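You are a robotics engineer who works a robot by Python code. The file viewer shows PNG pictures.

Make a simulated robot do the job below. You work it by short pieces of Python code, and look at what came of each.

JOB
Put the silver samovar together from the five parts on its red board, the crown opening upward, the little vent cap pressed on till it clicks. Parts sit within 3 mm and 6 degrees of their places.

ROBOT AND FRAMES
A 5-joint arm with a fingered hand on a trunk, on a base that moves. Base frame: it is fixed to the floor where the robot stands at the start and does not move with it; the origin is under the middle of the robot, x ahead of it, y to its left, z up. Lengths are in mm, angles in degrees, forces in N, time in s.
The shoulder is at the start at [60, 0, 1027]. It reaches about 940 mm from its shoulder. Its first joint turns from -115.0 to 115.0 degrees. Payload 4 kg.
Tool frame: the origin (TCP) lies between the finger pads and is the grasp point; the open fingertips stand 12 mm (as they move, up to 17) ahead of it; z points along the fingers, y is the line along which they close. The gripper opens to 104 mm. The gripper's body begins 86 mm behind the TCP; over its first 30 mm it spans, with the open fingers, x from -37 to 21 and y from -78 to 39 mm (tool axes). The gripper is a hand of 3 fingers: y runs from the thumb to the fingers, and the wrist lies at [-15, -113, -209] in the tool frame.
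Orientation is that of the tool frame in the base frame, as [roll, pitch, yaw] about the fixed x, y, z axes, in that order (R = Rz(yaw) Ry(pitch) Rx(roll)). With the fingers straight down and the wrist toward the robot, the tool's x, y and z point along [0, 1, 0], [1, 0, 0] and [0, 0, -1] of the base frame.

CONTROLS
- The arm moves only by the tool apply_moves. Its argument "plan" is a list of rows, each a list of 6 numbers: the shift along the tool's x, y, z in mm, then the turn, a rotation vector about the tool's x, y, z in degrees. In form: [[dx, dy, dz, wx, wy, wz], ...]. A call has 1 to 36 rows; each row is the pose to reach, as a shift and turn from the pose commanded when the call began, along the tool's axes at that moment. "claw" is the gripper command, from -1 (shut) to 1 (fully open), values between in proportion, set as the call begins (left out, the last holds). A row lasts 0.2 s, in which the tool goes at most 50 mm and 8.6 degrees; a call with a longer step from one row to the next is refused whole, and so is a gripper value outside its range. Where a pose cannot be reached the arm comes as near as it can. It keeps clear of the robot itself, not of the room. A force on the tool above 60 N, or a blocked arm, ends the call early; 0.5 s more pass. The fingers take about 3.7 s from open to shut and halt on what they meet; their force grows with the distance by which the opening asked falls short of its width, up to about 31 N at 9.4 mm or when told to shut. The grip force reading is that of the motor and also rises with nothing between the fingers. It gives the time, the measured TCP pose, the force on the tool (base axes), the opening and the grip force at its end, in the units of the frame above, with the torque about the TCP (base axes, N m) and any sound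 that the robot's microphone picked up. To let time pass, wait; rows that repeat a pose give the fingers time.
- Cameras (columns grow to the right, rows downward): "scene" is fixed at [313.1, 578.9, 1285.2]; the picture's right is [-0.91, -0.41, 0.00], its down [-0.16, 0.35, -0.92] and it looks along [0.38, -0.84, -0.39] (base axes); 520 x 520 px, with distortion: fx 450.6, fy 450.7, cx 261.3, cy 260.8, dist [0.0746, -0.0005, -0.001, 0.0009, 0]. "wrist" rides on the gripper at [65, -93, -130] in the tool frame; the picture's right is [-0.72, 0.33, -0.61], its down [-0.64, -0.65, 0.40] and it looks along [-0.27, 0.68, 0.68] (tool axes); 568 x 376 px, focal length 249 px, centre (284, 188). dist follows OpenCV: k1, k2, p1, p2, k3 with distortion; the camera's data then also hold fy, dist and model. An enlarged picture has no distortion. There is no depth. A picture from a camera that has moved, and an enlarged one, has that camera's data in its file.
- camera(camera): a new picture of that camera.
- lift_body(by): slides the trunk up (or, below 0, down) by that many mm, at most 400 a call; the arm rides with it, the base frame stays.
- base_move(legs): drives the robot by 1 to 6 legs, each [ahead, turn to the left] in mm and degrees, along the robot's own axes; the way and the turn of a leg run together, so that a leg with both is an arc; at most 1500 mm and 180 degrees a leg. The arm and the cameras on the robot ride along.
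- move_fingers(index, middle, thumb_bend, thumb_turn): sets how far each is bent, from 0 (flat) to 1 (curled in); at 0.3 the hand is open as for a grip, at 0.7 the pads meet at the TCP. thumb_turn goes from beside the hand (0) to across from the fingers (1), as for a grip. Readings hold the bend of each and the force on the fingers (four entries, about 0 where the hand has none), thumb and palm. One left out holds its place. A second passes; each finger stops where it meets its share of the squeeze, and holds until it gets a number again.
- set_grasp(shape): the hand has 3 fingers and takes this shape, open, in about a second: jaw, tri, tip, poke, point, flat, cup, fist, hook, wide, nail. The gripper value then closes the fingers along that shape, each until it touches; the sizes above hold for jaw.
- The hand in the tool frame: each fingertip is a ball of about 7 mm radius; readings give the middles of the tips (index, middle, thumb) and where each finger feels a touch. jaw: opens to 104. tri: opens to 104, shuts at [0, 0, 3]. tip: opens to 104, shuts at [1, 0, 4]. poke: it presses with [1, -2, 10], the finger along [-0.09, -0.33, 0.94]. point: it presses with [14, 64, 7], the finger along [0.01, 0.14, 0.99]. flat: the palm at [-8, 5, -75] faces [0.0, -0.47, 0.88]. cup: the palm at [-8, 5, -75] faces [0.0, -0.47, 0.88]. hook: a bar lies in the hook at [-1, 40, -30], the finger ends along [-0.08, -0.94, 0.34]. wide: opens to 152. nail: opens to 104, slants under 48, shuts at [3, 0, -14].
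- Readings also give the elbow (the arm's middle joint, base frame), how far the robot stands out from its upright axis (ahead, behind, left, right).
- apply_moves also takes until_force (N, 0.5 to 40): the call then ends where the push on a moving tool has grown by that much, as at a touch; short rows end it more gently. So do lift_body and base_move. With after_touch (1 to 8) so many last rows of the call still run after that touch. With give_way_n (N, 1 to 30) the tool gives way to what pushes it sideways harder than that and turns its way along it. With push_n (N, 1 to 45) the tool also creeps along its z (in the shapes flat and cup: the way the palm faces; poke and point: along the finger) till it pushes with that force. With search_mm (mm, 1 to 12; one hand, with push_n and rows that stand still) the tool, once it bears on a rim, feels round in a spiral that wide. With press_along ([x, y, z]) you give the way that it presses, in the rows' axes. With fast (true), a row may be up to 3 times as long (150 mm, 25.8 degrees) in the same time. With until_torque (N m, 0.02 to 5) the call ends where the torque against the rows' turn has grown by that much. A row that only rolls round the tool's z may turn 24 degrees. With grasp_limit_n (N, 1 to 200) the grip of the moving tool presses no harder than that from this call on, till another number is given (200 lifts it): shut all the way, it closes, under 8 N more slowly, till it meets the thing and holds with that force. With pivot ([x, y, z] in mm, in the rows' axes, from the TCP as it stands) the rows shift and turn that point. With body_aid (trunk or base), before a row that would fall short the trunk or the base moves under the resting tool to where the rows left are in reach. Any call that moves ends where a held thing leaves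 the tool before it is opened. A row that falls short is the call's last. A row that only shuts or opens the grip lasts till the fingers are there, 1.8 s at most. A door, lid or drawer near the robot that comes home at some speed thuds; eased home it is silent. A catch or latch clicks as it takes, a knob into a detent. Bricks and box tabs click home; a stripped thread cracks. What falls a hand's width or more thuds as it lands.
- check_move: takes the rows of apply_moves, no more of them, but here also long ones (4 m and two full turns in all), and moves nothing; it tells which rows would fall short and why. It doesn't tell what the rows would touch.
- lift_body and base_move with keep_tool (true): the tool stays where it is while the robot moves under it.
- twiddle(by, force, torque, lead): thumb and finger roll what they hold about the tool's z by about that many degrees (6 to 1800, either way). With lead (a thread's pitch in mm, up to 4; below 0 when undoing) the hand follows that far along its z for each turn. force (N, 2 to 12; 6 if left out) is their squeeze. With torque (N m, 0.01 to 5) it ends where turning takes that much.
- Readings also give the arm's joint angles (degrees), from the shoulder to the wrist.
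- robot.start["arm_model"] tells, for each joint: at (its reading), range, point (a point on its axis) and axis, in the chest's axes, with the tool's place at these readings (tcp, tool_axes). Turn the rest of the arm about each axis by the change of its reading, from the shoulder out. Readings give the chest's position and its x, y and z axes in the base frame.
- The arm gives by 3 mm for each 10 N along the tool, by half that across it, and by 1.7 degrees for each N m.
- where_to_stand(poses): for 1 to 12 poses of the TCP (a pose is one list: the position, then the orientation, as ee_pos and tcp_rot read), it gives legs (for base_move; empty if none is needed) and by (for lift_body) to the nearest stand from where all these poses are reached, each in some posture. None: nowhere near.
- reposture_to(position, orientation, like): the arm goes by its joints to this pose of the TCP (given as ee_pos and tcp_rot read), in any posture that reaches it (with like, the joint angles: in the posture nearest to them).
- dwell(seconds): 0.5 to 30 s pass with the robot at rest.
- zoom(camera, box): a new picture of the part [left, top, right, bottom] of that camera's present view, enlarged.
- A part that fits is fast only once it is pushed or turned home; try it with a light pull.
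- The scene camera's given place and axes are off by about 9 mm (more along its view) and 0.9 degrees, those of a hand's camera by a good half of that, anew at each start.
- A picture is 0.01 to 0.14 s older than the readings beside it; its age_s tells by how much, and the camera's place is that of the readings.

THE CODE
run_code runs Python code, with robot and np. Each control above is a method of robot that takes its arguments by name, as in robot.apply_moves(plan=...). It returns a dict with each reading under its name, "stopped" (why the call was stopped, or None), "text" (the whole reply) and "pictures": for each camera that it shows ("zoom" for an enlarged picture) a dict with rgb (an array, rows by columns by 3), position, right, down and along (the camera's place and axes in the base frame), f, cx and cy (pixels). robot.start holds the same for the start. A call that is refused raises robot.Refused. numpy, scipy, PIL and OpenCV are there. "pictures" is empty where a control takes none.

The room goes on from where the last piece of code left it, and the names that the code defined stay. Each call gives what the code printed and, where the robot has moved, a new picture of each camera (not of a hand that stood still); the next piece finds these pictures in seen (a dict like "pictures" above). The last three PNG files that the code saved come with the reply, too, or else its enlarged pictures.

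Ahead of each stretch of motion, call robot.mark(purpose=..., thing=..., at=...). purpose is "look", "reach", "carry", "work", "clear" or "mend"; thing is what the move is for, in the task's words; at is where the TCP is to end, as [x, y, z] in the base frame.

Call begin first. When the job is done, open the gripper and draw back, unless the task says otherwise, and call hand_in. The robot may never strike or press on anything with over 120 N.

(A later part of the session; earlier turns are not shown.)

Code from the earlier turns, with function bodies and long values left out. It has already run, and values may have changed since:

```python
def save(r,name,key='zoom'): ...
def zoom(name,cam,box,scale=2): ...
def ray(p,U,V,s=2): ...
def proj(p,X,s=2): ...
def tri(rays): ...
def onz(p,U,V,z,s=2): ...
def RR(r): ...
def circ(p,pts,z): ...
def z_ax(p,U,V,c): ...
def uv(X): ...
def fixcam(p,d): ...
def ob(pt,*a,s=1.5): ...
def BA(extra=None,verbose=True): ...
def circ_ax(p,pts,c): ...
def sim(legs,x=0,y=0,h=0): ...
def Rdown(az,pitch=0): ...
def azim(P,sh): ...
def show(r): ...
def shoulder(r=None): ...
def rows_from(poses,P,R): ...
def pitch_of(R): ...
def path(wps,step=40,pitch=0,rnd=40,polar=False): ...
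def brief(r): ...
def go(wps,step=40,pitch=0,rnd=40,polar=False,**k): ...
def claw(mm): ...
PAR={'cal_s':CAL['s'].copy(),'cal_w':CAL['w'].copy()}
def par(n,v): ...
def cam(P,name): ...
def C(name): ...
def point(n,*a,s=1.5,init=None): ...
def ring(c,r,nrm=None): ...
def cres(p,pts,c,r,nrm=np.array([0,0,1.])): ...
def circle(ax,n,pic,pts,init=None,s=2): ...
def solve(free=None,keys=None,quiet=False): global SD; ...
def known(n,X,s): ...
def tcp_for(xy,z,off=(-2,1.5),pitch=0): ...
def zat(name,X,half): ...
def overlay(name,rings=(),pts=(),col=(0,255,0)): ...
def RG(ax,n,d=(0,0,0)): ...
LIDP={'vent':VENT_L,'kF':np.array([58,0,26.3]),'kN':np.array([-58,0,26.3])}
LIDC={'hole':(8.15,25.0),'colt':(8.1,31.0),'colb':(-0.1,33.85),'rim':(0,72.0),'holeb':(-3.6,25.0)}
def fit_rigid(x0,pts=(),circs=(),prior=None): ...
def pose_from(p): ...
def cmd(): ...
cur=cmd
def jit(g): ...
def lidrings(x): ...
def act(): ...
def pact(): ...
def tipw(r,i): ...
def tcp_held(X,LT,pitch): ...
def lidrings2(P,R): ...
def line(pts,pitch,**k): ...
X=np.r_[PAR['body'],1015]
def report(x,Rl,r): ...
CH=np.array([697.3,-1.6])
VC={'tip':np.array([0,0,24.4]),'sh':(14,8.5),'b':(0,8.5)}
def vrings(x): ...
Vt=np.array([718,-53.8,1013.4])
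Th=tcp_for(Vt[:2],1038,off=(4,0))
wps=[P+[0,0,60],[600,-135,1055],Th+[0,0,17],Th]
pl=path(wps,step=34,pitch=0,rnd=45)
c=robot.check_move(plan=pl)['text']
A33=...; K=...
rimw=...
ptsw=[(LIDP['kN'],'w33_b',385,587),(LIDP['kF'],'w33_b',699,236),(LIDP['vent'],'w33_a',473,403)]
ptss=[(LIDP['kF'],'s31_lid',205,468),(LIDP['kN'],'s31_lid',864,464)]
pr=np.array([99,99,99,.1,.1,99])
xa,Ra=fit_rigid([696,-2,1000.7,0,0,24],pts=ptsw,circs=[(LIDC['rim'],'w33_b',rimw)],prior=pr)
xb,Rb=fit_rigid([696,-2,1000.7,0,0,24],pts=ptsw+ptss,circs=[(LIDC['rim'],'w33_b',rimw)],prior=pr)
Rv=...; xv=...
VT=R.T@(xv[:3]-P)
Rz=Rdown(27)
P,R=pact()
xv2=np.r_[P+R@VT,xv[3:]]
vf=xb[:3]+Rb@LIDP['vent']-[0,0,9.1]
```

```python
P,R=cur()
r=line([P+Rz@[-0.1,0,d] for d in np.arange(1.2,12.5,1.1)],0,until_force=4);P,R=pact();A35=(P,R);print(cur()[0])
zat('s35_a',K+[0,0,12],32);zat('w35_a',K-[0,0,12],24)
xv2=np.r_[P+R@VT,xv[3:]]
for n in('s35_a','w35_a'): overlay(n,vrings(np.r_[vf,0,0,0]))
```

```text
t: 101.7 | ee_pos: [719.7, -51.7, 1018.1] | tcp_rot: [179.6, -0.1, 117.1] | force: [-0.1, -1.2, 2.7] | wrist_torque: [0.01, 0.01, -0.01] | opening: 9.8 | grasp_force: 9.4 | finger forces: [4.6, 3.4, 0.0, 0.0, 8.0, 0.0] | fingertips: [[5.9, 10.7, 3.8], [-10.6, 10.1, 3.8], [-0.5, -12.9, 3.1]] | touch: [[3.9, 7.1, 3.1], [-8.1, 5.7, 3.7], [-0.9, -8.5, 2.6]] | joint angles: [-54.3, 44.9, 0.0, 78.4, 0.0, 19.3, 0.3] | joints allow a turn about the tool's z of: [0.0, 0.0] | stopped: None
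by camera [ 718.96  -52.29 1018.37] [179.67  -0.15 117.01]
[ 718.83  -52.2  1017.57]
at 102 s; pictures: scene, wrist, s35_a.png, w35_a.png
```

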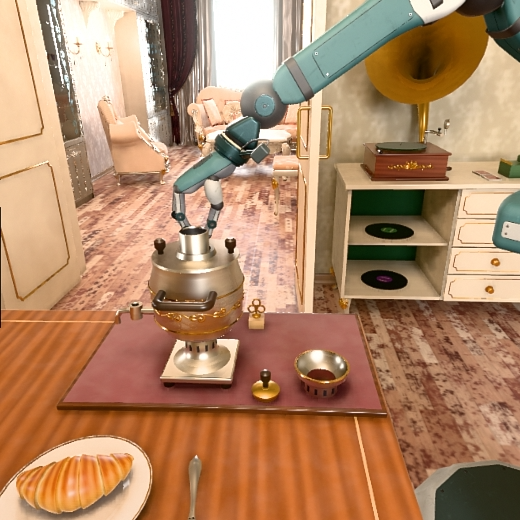

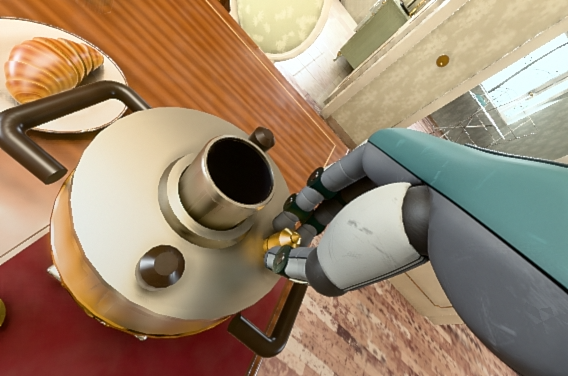

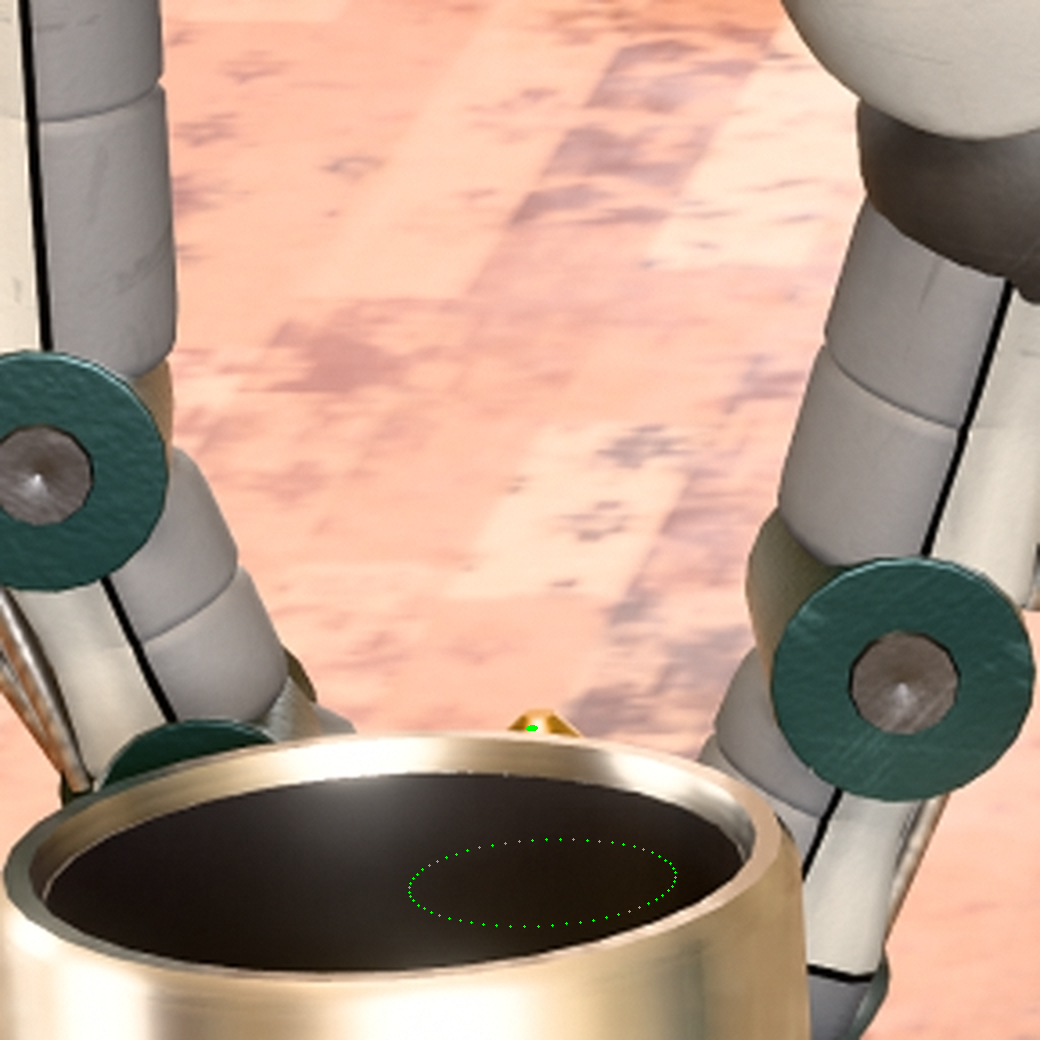

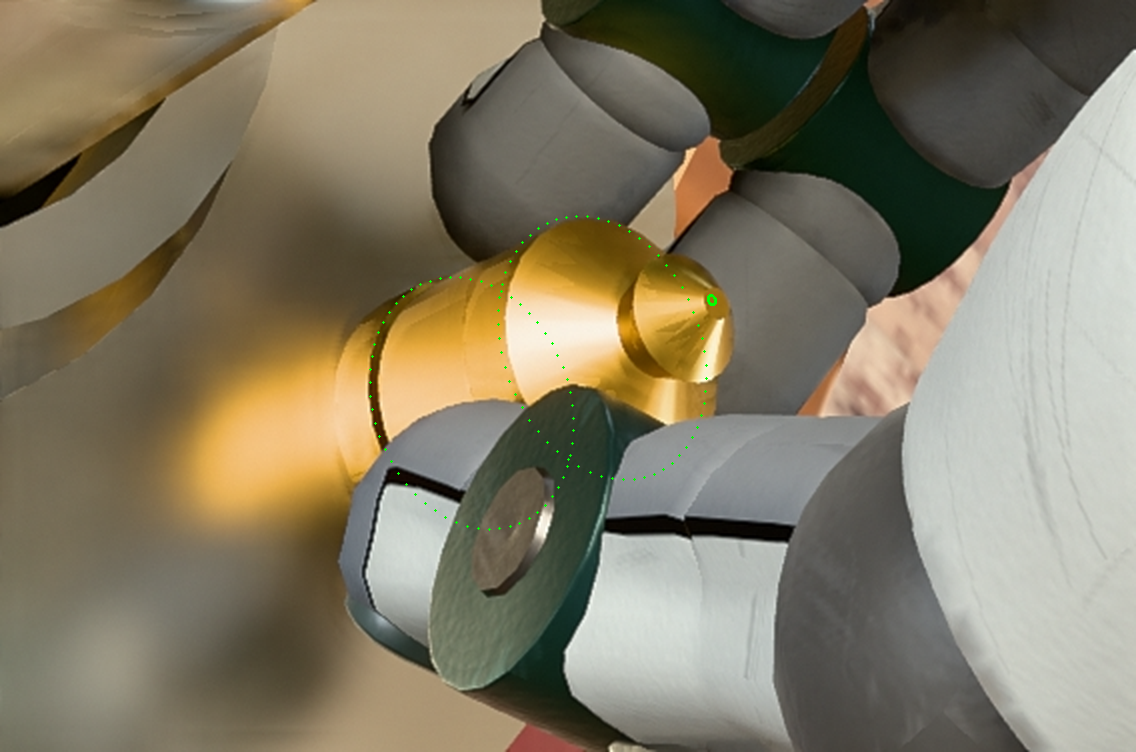

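```python
robot.mark(purpose='work',thing='vent cap',at=[719,-52,1016])
P,R=cur()
r=line([P+Rz@[0,0,d] for d in (0.2,0.4,0.8,1.5,2.2,2.9,3.5,4.0)],0,grasp_limit_n=18);P,R=pact();print(cur()[0])
zat('s36_a',K+[0,0,12],32);zat('w36_a',K-[0,0,12],24)
for n in('s36_a','w36_a'): overlay(n,vrings(np.r_[vf,0,0,0]))
```

```text
t: 103.3 | ee_pos: [718.4, -52.0, 1016.8] | tcp_rot: [179.9, 0.0, 116.9] | force: [-0.5, 0.6, 5.1] | wrist_torque: [0.0, -0.04, 0.0] | opening: 9.1 | grasp_force: 17.5 | finger forces: [10.7, 8.7, 0.0, 0.0, 17.1, 0.1] | fingertips: [[7.7, 11.2, 3.1], [-10.6, 10.1, 3.8], [0.4, -10.4, 1.8]] | touch: [[3.9, 7.5, 1.7], [-7.7, 7.2, 3.7], [0.3, -7.2, 1.1]] | joint angles: [-54.3, 45.1, 0.0, 78.2, 0.0, 19.7, 0.2] | joints allow a turn about the tool's z of: [0.0, 0.0] | stopped: None
by camera [ 717.6   -52.76 1017.46] [179.98  -0.07 116.97]
[ 718.77  -52.2  1013.53]
at 103 s; pictures: scene, wrist, s36_a.png, w36_a.png
```

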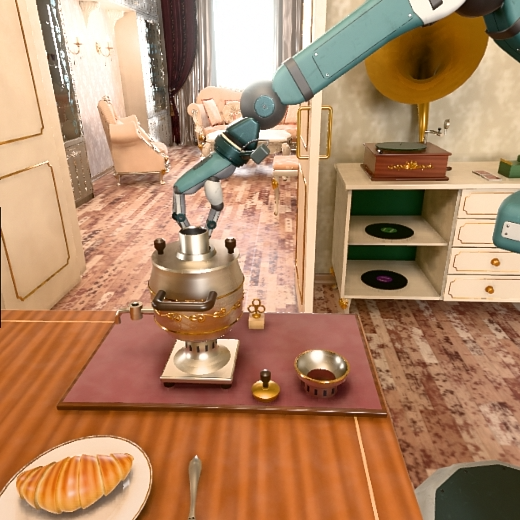

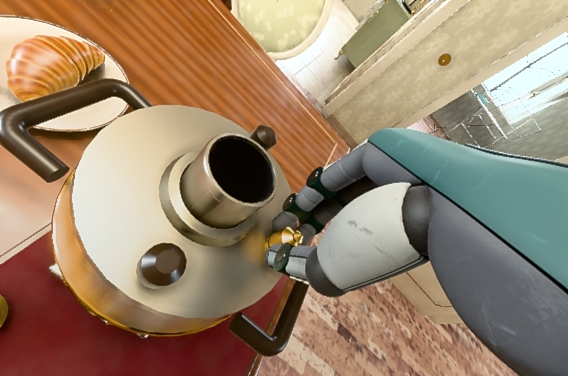

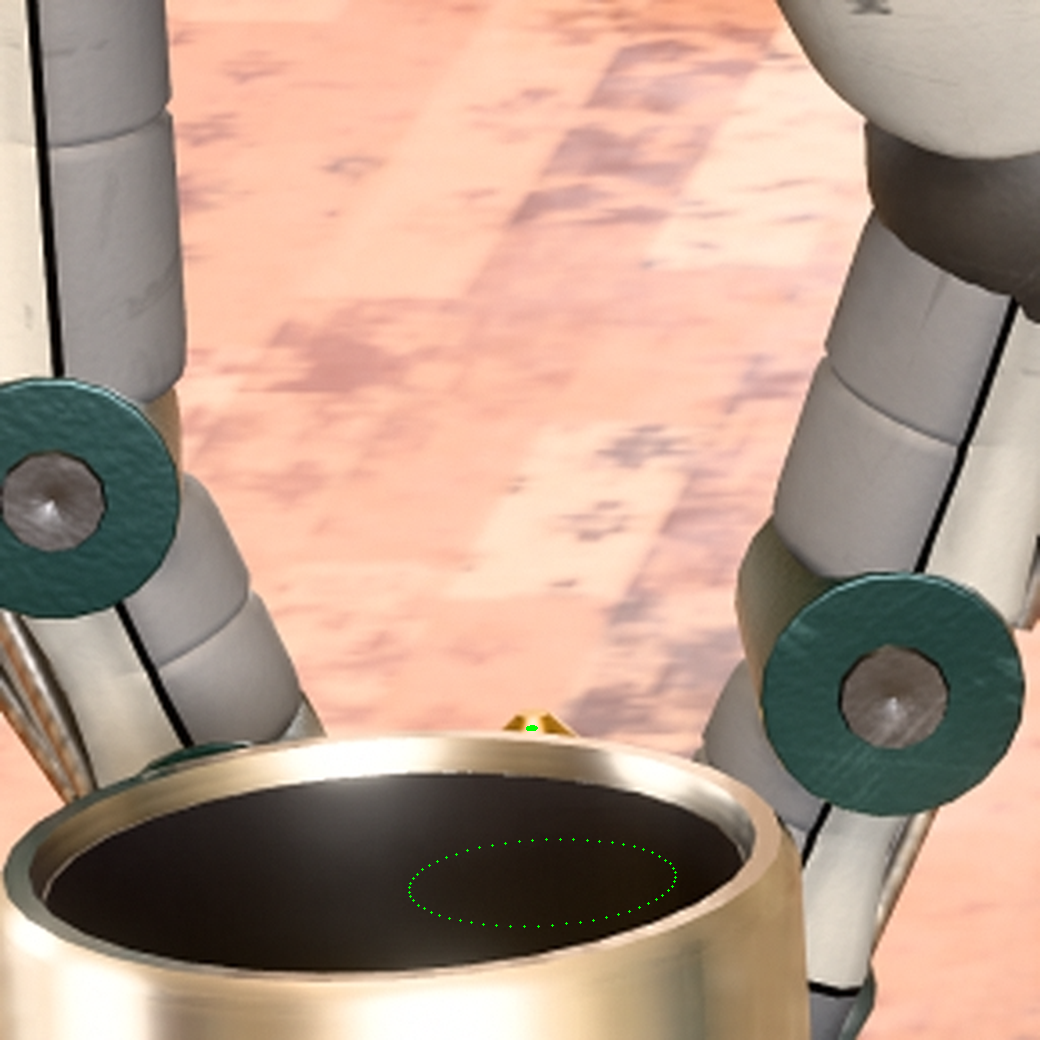

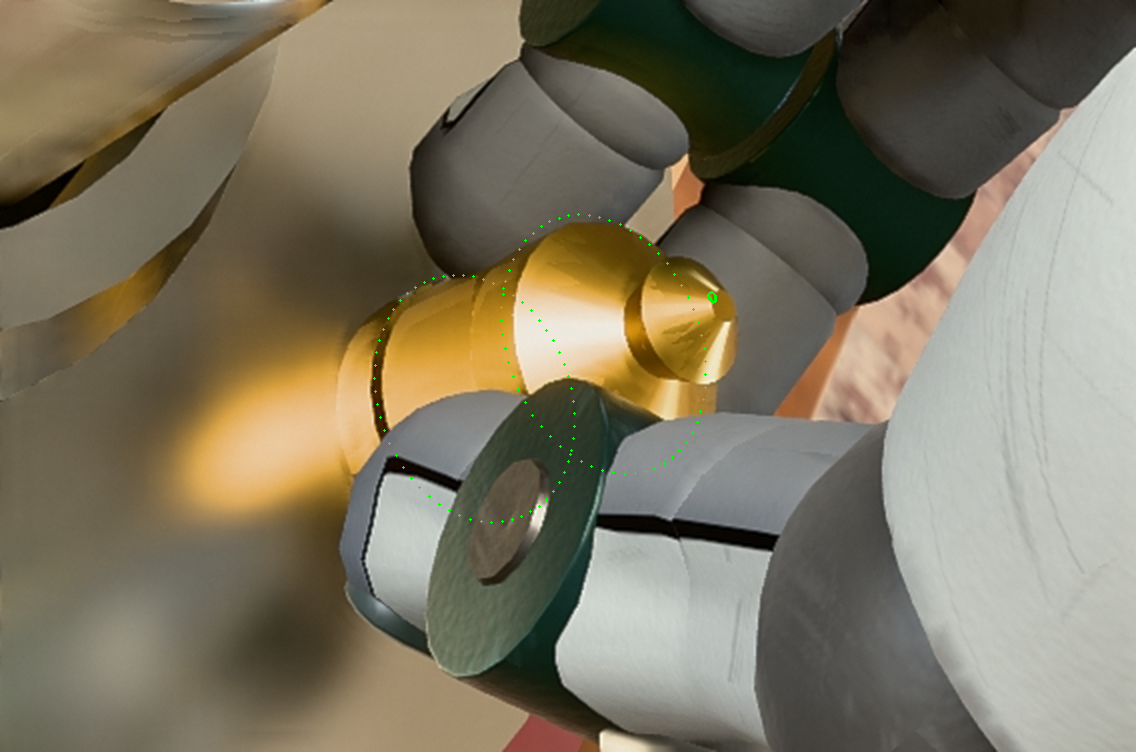

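```python
r=brief(robot.apply_moves(plan=[[0]*6]*6,push_n=14));P,R=pact();print(cur()[0])
zat('s37_a',K+[0,0,12],32);zat('w37_a',K-[0,0,12],24)
for n in('s37_a','w37_a'): overlay(n,vrings(np.r_[vf,0,0,0]))
```

```text
t: 104.8 | ee_pos: [719.4, -51.7, 1015.4] | tcp_rot: [179.6, -0.1, 117.1] | force: [1.2, -0.4, 13.2] | mean force: [0.64, 0.61, 11.23] | wrist_torque: [-0.02, -0.06, 0.02] | opening: 9.2 | grasp_force: 17.7 | finger forces: [10.2, 14.7, 0.0, 0.1, 17.2, 0.0] | fingertips: [[6.7, 10.6, 3.0], [-11.3, 8.0, 3.1], [1.3, -11.8, 2.7]] | touch: [[3.8, 7.2, 2.1], [-8.0, 6.1, 5.5], [0.3, -6.1, 0.4]] | joint angles: [-54.3, 45.4, 0.0, 78.3, 0.0, 19.0, 0.2] | joints allow a turn about the tool's z of: [0.0, 0.0] | stopped: None
by camera [ 718.01  -52.16 1015.04] [179.69  -0.14 117.  ]
[ 718.88  -52.54 1007.2 ]
at 105 s; pictures: scene, wrist, s37_a.png, w37_a.png
```

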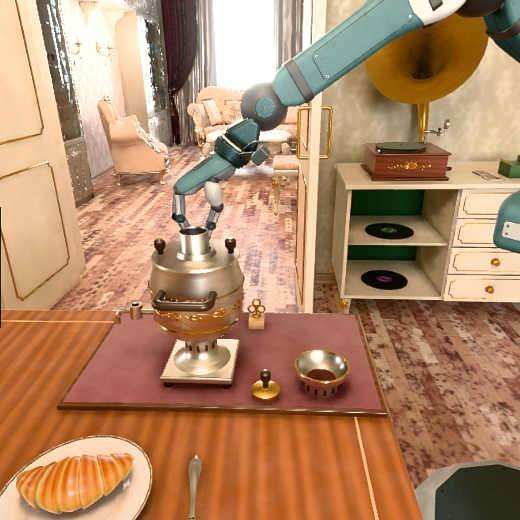

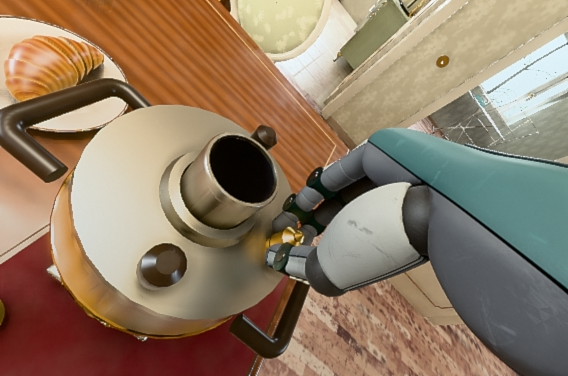

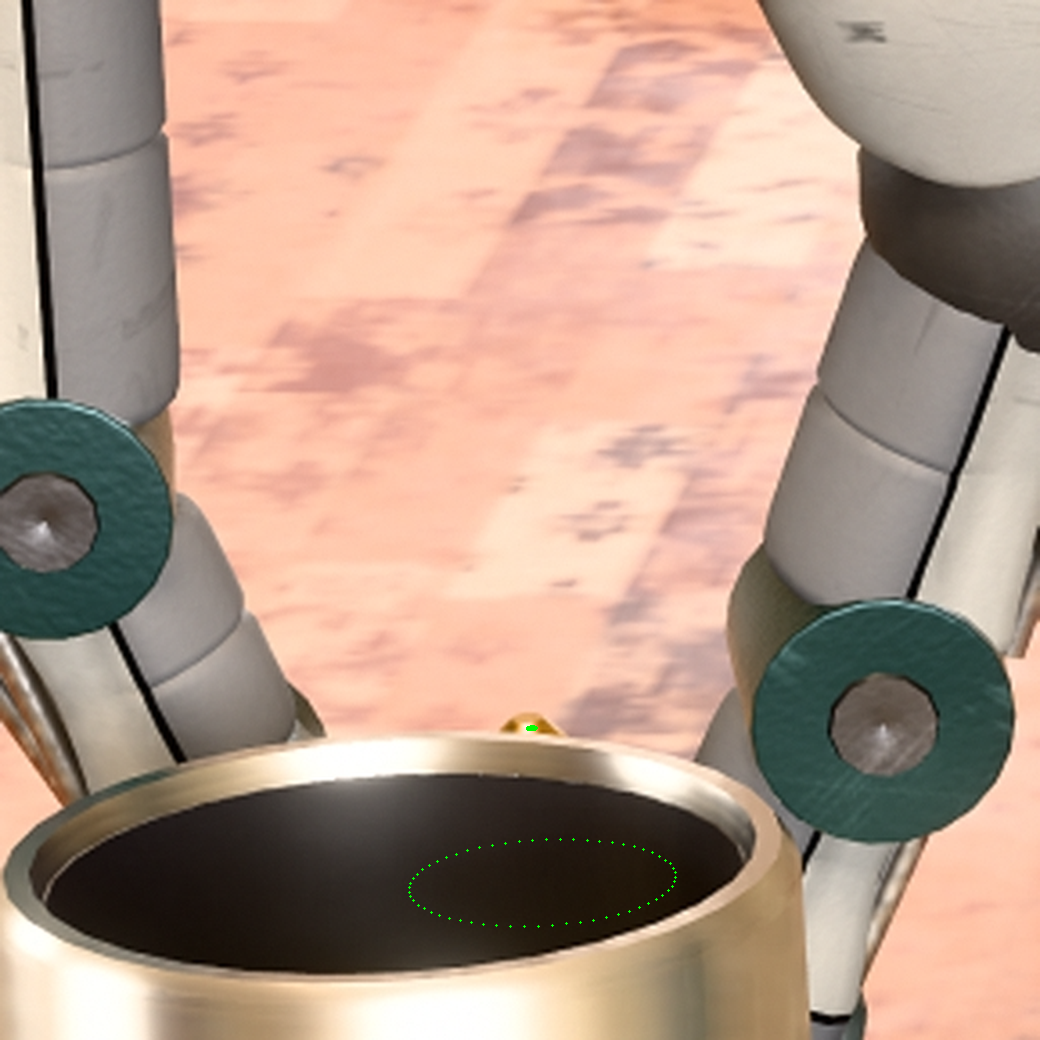

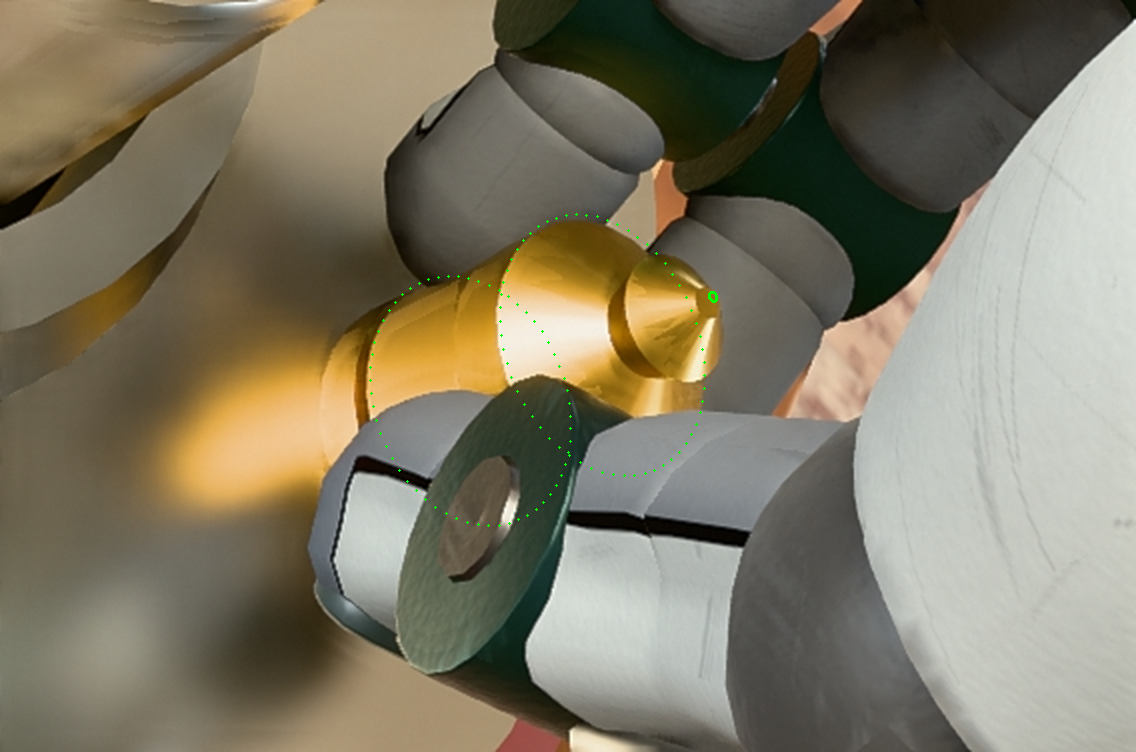

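```python
P,R=cur()
r=line([[718.8,-52.3,z] for z in (1011,1014,1015.5,1016)],0,claw=claw(20));pact()
xy=np.array([718.8,-52.3])+(Rz@[0.3,-1.2,0])[:2]
r=line([[*xy,z] for z in (1024,1033,1037,1037)],0,claw=claw(1),grasp_limit_n=18);P,R=pact()
zat('s38_a',K+[0,0,12],32);zat('w38_a',K-[0,0,6],24)
for n in('s38_a','w38_a'): overlay(n,vrings(np.r_[vf,0,0,0]),[tipw(r,i) for i in range(3)])
print(R.T@(vf-P))
```

```text
t: 105.9 | ee_pos: [719.3, -52.1, 1017.2] | tcp_rot: [-179.8, -0.2, 117.0] | force: [0.8, -0.2, -0.9] | wrist_torque: [0.01, -0.01, 0.02] | opening: 20.1 | grasp_force: 0.1 | finger forces: [0.1, 0.0, 0.0, 0.0, 0.0, 0.0] | fingertips: [[6.8, 16.6, 2.9], [-12.0, 16.2, 2.7], [0.8, -16.4, 3.1]] | joint angles: [-54.4, 45.2, 0.0, 78.2, 0.0, 19.8, 0.3] | joints allow a turn about the tool's z of: [0.0, 0.0] | heard: snap | stopped: None
by camera [ 717.61  -51.12 1014.85] [-179.71   -0.25  117.06]
t: 107.2 | ee_pos: [716.3, -53.9, 1035.3] | tcp_rot: [-179.8, -0.1, 117.0] | force: [-0.1, 0.1, -0.7] | wrist_torque: [-0.01, -0.02, 0.0] | opening: 0.4 | grasp_force: 11.5 | finger forces: [0.0, 0.0, 0.0, 0.0, 0.0, 0.1] | fingertips: [[5.7, 5.9, 3.6], [-10.9, 4.1, 3.9], [0.3, -6.7, 2.8]] | joint angles: [-54.3, 43.2, 0.0, 78.1, 0.0, 21.9, 0.3] | joints allow a turn about the tool's z of: [0.0, 0.0] | stopped: None
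by camera [ 715.43  -52.15 1038.15] [-179.79   -0.18  117.04]
[-3.28  4.08 33.72]
at 107 s; pictures: scene, wrist, s38_a.png, w38_a.png
```

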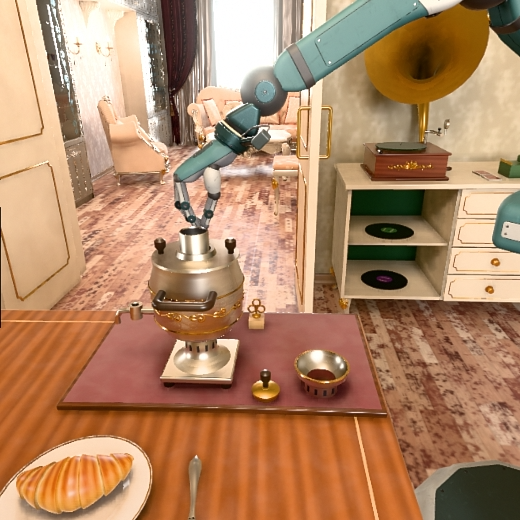

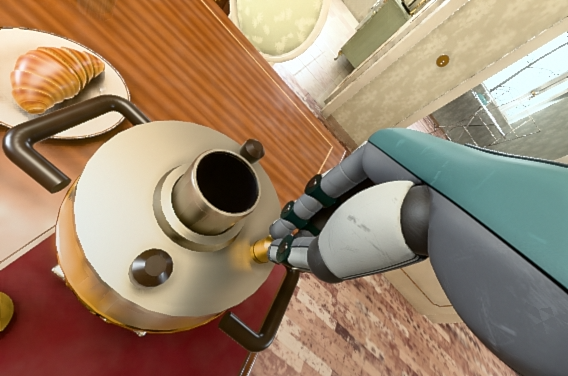

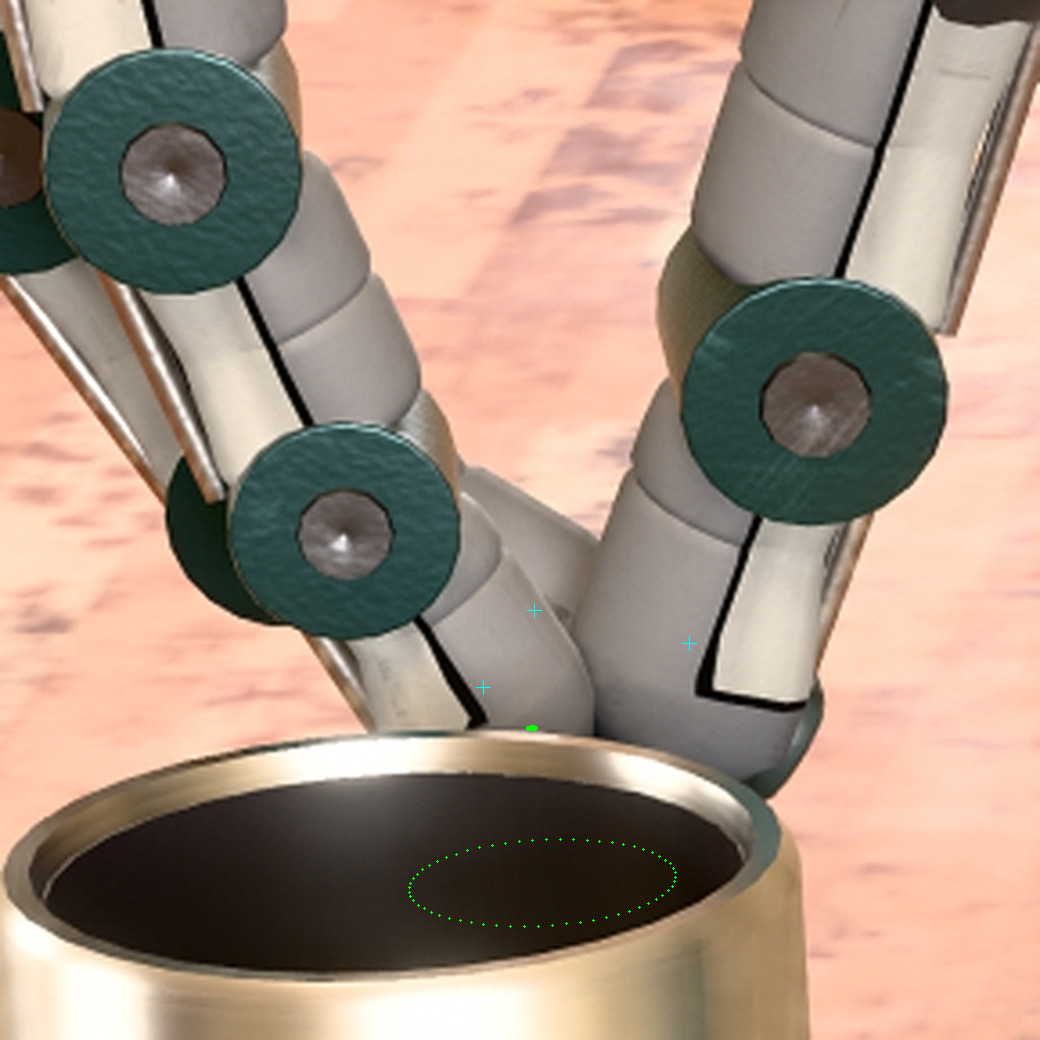

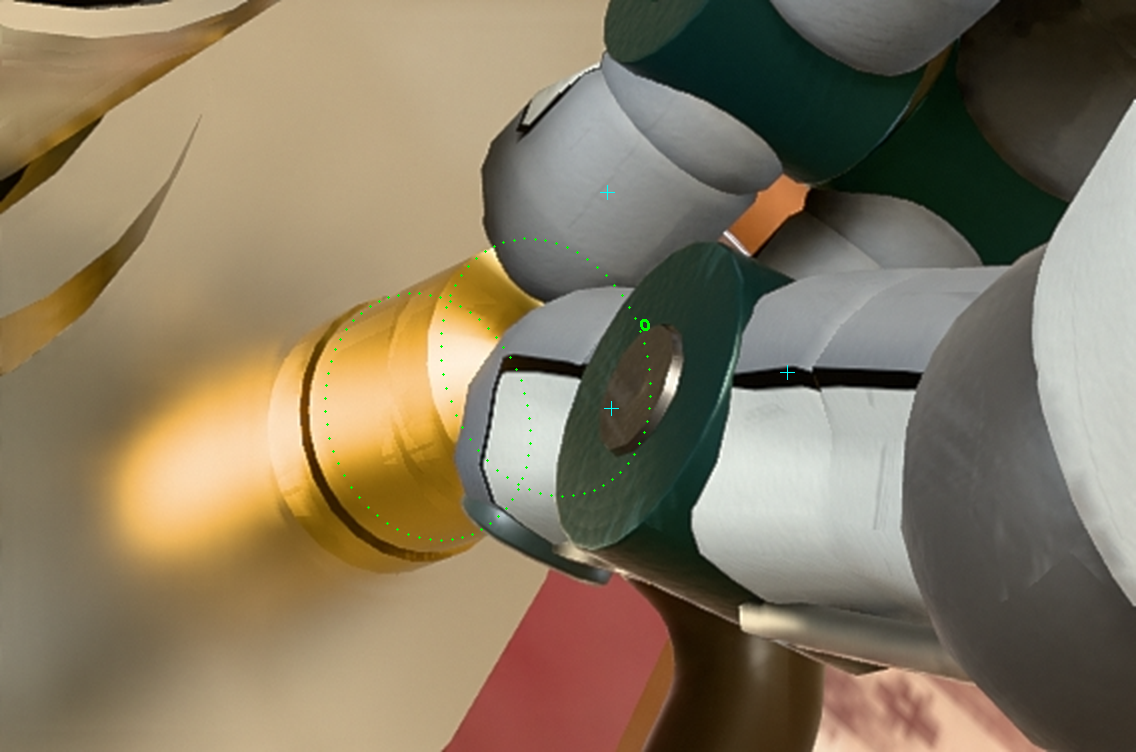

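```python
robot.mark(purpose='work',thing='vent cap',at=[719,-52,1021])
xy=np.array([718.9,-52.0])
r=line([[*xy,z] for z in (1037,1036,1033,1028,1023,1019.5,1018.3)],0,claw=claw(22),until_force=3);pact()
r=brief(robot.apply_moves(plan=[[0]*6],claw=-1,grasp_limit_n=9))
r=line([[*xy,z] for z in (1019.3,1020.5,1021.6,1021.6,1021.6)],0);pact()
zat('s39_a',X,90);zat('w39_a',K-[0,0,12],24)
overlay('s39_a',lidrings(xb));overlay('w39_a',vrings(np.r_[vf,0,0,0]))
```

```text
t: 108.9 | ee_pos: [717.5, -51.2, 1019.0] | tcp_rot: [-179.8, -0.2, 117.0] | force: [-0.4, 0.2, -1.3] | wrist_torque: [-0.02, 0.04, 0.0] | opening: 22.0 | grasp_force: 0.0 | finger forces: [0.1, 0.0, 0.1, 0.1, 0.0, 0.1] | fingertips: [[6.1, 17.4, 3.6], [-11.4, 17.4, 4.2], [0.2, -18.9, 2.5]] | joint angles: [-54.4, 44.8, 0.0, 78.4, 0.0, 20.0, 0.3] | joints allow a turn about the tool's z of: [0.0, 0.0] | stopped: None
by camera [ 717.7   -51.42 1019.03] [-179.8    -0.13  116.99]
t: 110.4 | ee_pos: [717.9, -51.3, 1018.8] | tcp_rot: [-179.8, -0.2, 117.0] | force: [-0.3, -0.7, -0.5] | mean force: [0.05, 0.41, 0.1] | wrist_torque: [-0.02, 0.01, 0.03] | opening: 8.5 | grasp_force: 6.2 | finger forces: [3.6, 2.8, 0.1, 0.0, 5.7, 0.1] | fingertips: [[6.4, 10.9, 3.4], [-10.6, 11.0, 4.1], [0.1, -12.1, 3.0]] | touch: [[3.3, 6.9, 2.8], [-6.9, 7.3, 2.7], [-0.5, -8.0, 3.9]] | joint angles: [-54.4, 44.9, 0.0, 78.3, 0.0, 20.0, 0.3] | joints allow a turn about the tool's z of: [0.0, 0.0] | stopped: None
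t: 111.4 | ee_pos: [718.5, -50.2, 1020.5] | tcp_rot: [-179.8, -0.2, 117.0] | force: [0.0, 0.3, -0.4] | mean force: [0.03, 0.08, -0.7] | wrist_torque: [-0.03, -0.01, -0.01] | opening: 8.5 | grasp_force: 6.5 | finger forces: [3.7, 2.9, 0.1, 0.0, 5.6, 0.1] | fingertips: [[6.4, 10.9, 3.4], [-10.6, 11.0, 4.1], [0.1, -12.1, 3.0]] | touch: [[3.4, 7.5, 3.4], [-6.7, 6.9, 2.8], [-1.5, -8.3, 3.2]] | joint angles: [-54.3, 44.8, 0.0, 78.1, 0.0, 20.3, 0.3] | joints allow a turn about the tool's z of: [0.0, 0.0] | stopped: None
by camera [ 718.04  -51.43 1020.26] [-179.76   -0.14  117.1 ]
at 111 s; pictures: scene, wrist, s39_a.png, w39_a.png
```

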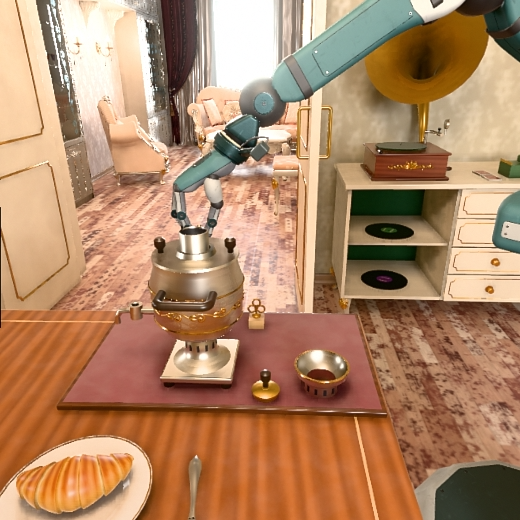

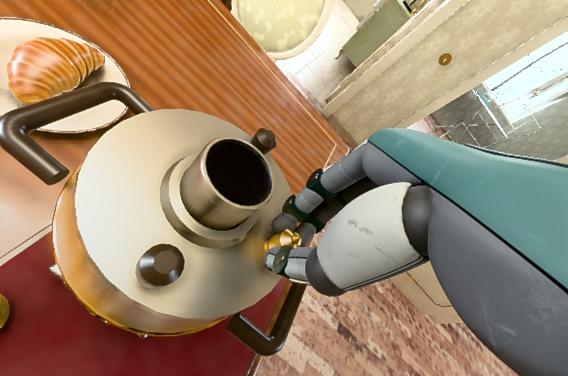

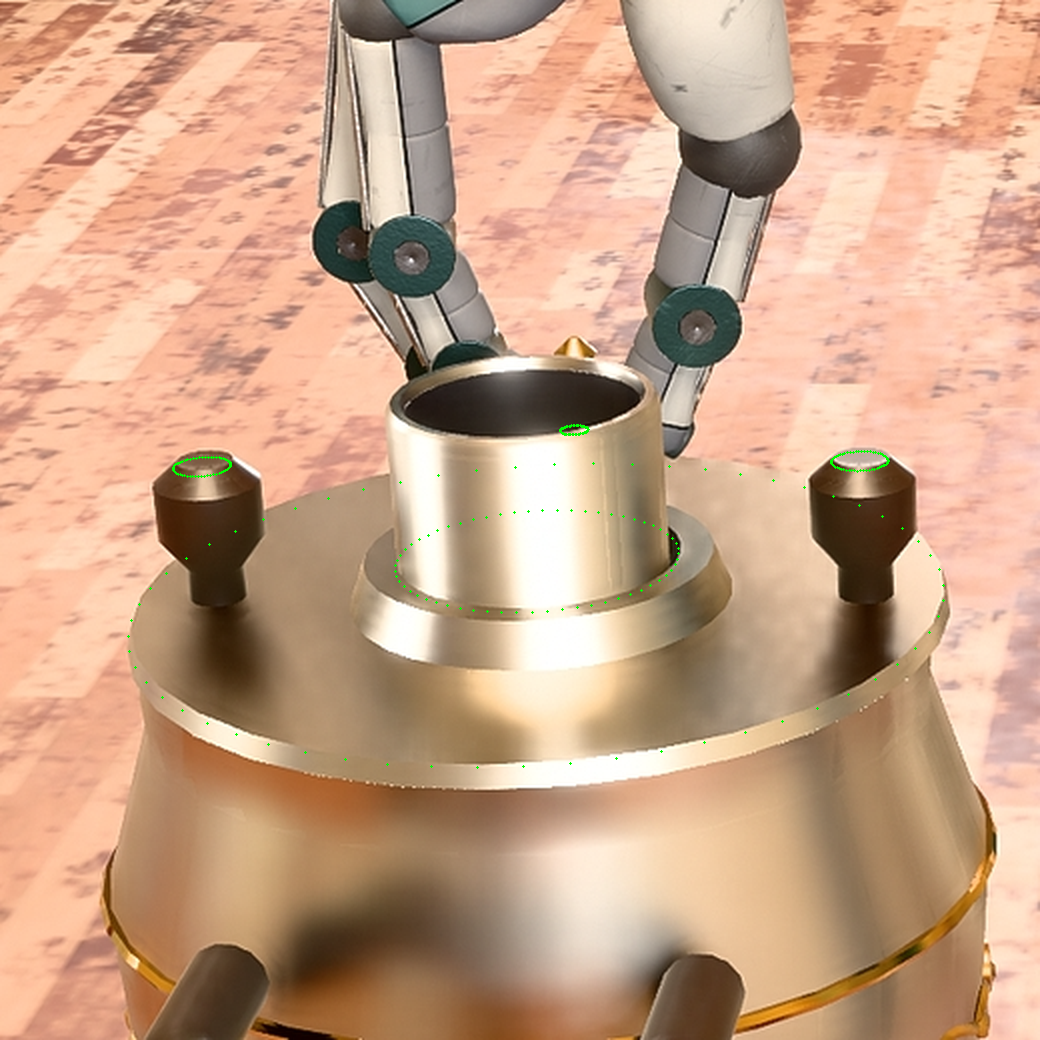

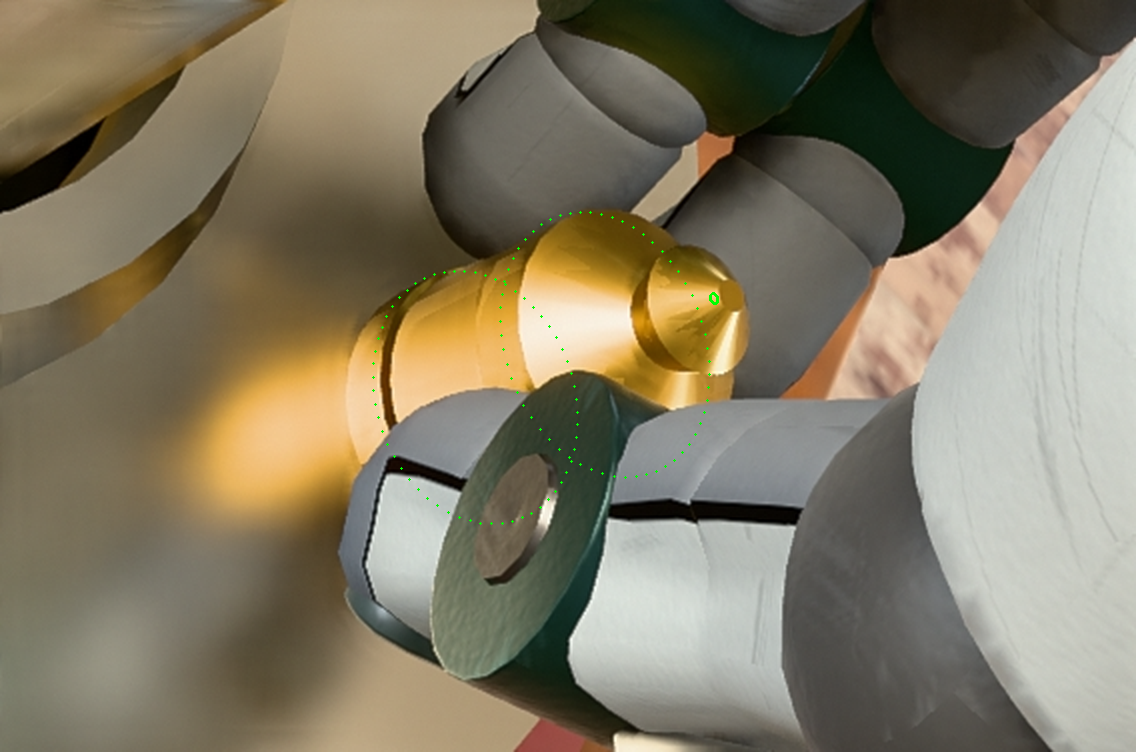

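```python
robot.mark(purpose='clear',thing='vent cap',at=[719,-52,1050])
r=line([[*xy,z] for z in (1019.5,1018.3)],0)
r=brief(robot.apply_moves(plan=[[0]*6],claw=claw(24)))
Tc=tcp_for(PAR['crown']+[0.3,-1.2],813.3,off=(-1.5,0))
robot.mark(purpose='reach',thing='crown',at=[float(v) for v in Tc])
P,R=cur()
wps=[np.r_[P[:2],1066],[600,-75,1060],Tc+[12,0,150],Tc+[0,0,22]]
pl=path(wps,step=36,pitch=0,rnd=30);c=robot.check_move(plan=pl)['text'];print(len(pl),c)
if c.startswith('every') and max(r['finger forces'])<1:
    r=brief(robot.apply_moves(plan=pl,claw=1));pact()
    K=np.r_[PAR['crown'],812]
    zat('s40_a',K,75);zat('w40_a',K,62);zat('s40_lid',X,90)
    for n in('s40_a','w40_a'): overlay(n,[RG('crown','crown_rim'),RG('crown','crown_thr'),RG('crown','crown_b')],[tipw(r,i) for i in range(3)])
    overlay('s40_lid',lidrings(xb))
```

```text
t: 112.2 | ee_pos: [718.3, -51.7, 1018.9] | tcp_rot: [-179.8, -0.3, 116.8] | force: [0.7, -0.6, -0.7] | wrist_torque: [0.01, -0.01, -0.01] | opening: 8.5 | grasp_force: 6.4 | finger forces: [3.5, 2.8, 0.0, 0.0, 5.8, 0.1] | fingertips: [[6.4, 10.9, 3.4], [-10.6, 11.0, 4.1], [0.1, -12.1, 3.0]] | touch: [[3.2, 7.2, 2.8], [-8.1, 7.1, 3.3], [-1.2, -7.9, 3.3]] | joint angles: [-54.3, 44.9, 0.0, 78.2, 0.0, 20.0, 0.3] | joints allow a turn about the tool's z of: [0.0, 0.0] | stopped: None
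t: 113.3 | ee_pos: [718.3, -51.6, 1019.2] | tcp_rot: [-179.8, -0.3, 117.0] | force: [0.2, -0.5, 0.0] | mean force: [0.06, 0.09, -0.29] | wrist_torque: [0.0, 0.02, -0.01] | opening: 22.4 | grasp_force: 0.0 | finger forces: [0.1, 0.0, 0.0, 0.0, 0.1, 0.0] | fingertips: [[6.0, 19.1, 3.8], [-11.4, 19.1, 3.1], [0.5, -20.0, 2.5]] | joint angles: [-54.3, 44.9, 0.0, 78.2, 0.0, 20.0, 0.3] | joints allow a turn about the tool's z of: [0.0, 0.0] | stopped: None
15 every row is in reach
fingertips at the last pose, as now bent (base frame): [[492.0, -20.0, 830.0], [503.0, -33.0, 831.0], [467.0, -50.0, 832.0]]
t: 116.8 | ee_pos: [480.3, -36.7, 835.7] | tcp_rot: [-179.9, -0.1, 130.9] | force: [0.2, 0.4, 0.2] | wrist_torque: [-0.01, 0.0, -0.01] | opening: 98.8 | grasp_force: 0.0 | finger forces: [0.0, 0.1, 0.0, 0.0, 0.0, 0.1] | fingertips: [[6.6, 59.2, 3.0], [-10.6, 59.1, 3.3], [-0.3, -58.8, 1.6]] | joint angles: [-68.2, 47.3, 0.0, 118.5, 0.0, -22.6, 0.2] | joints allow a turn about the tool's z of: [0.0, 0.0] | stopped: None
by camera [481.48 -37.8  835.36] [-179.87   -0.11  130.93]
at 117 s; pictures: scene, wrist, s40_a.png, w40_a.png, s40_lid.png
```

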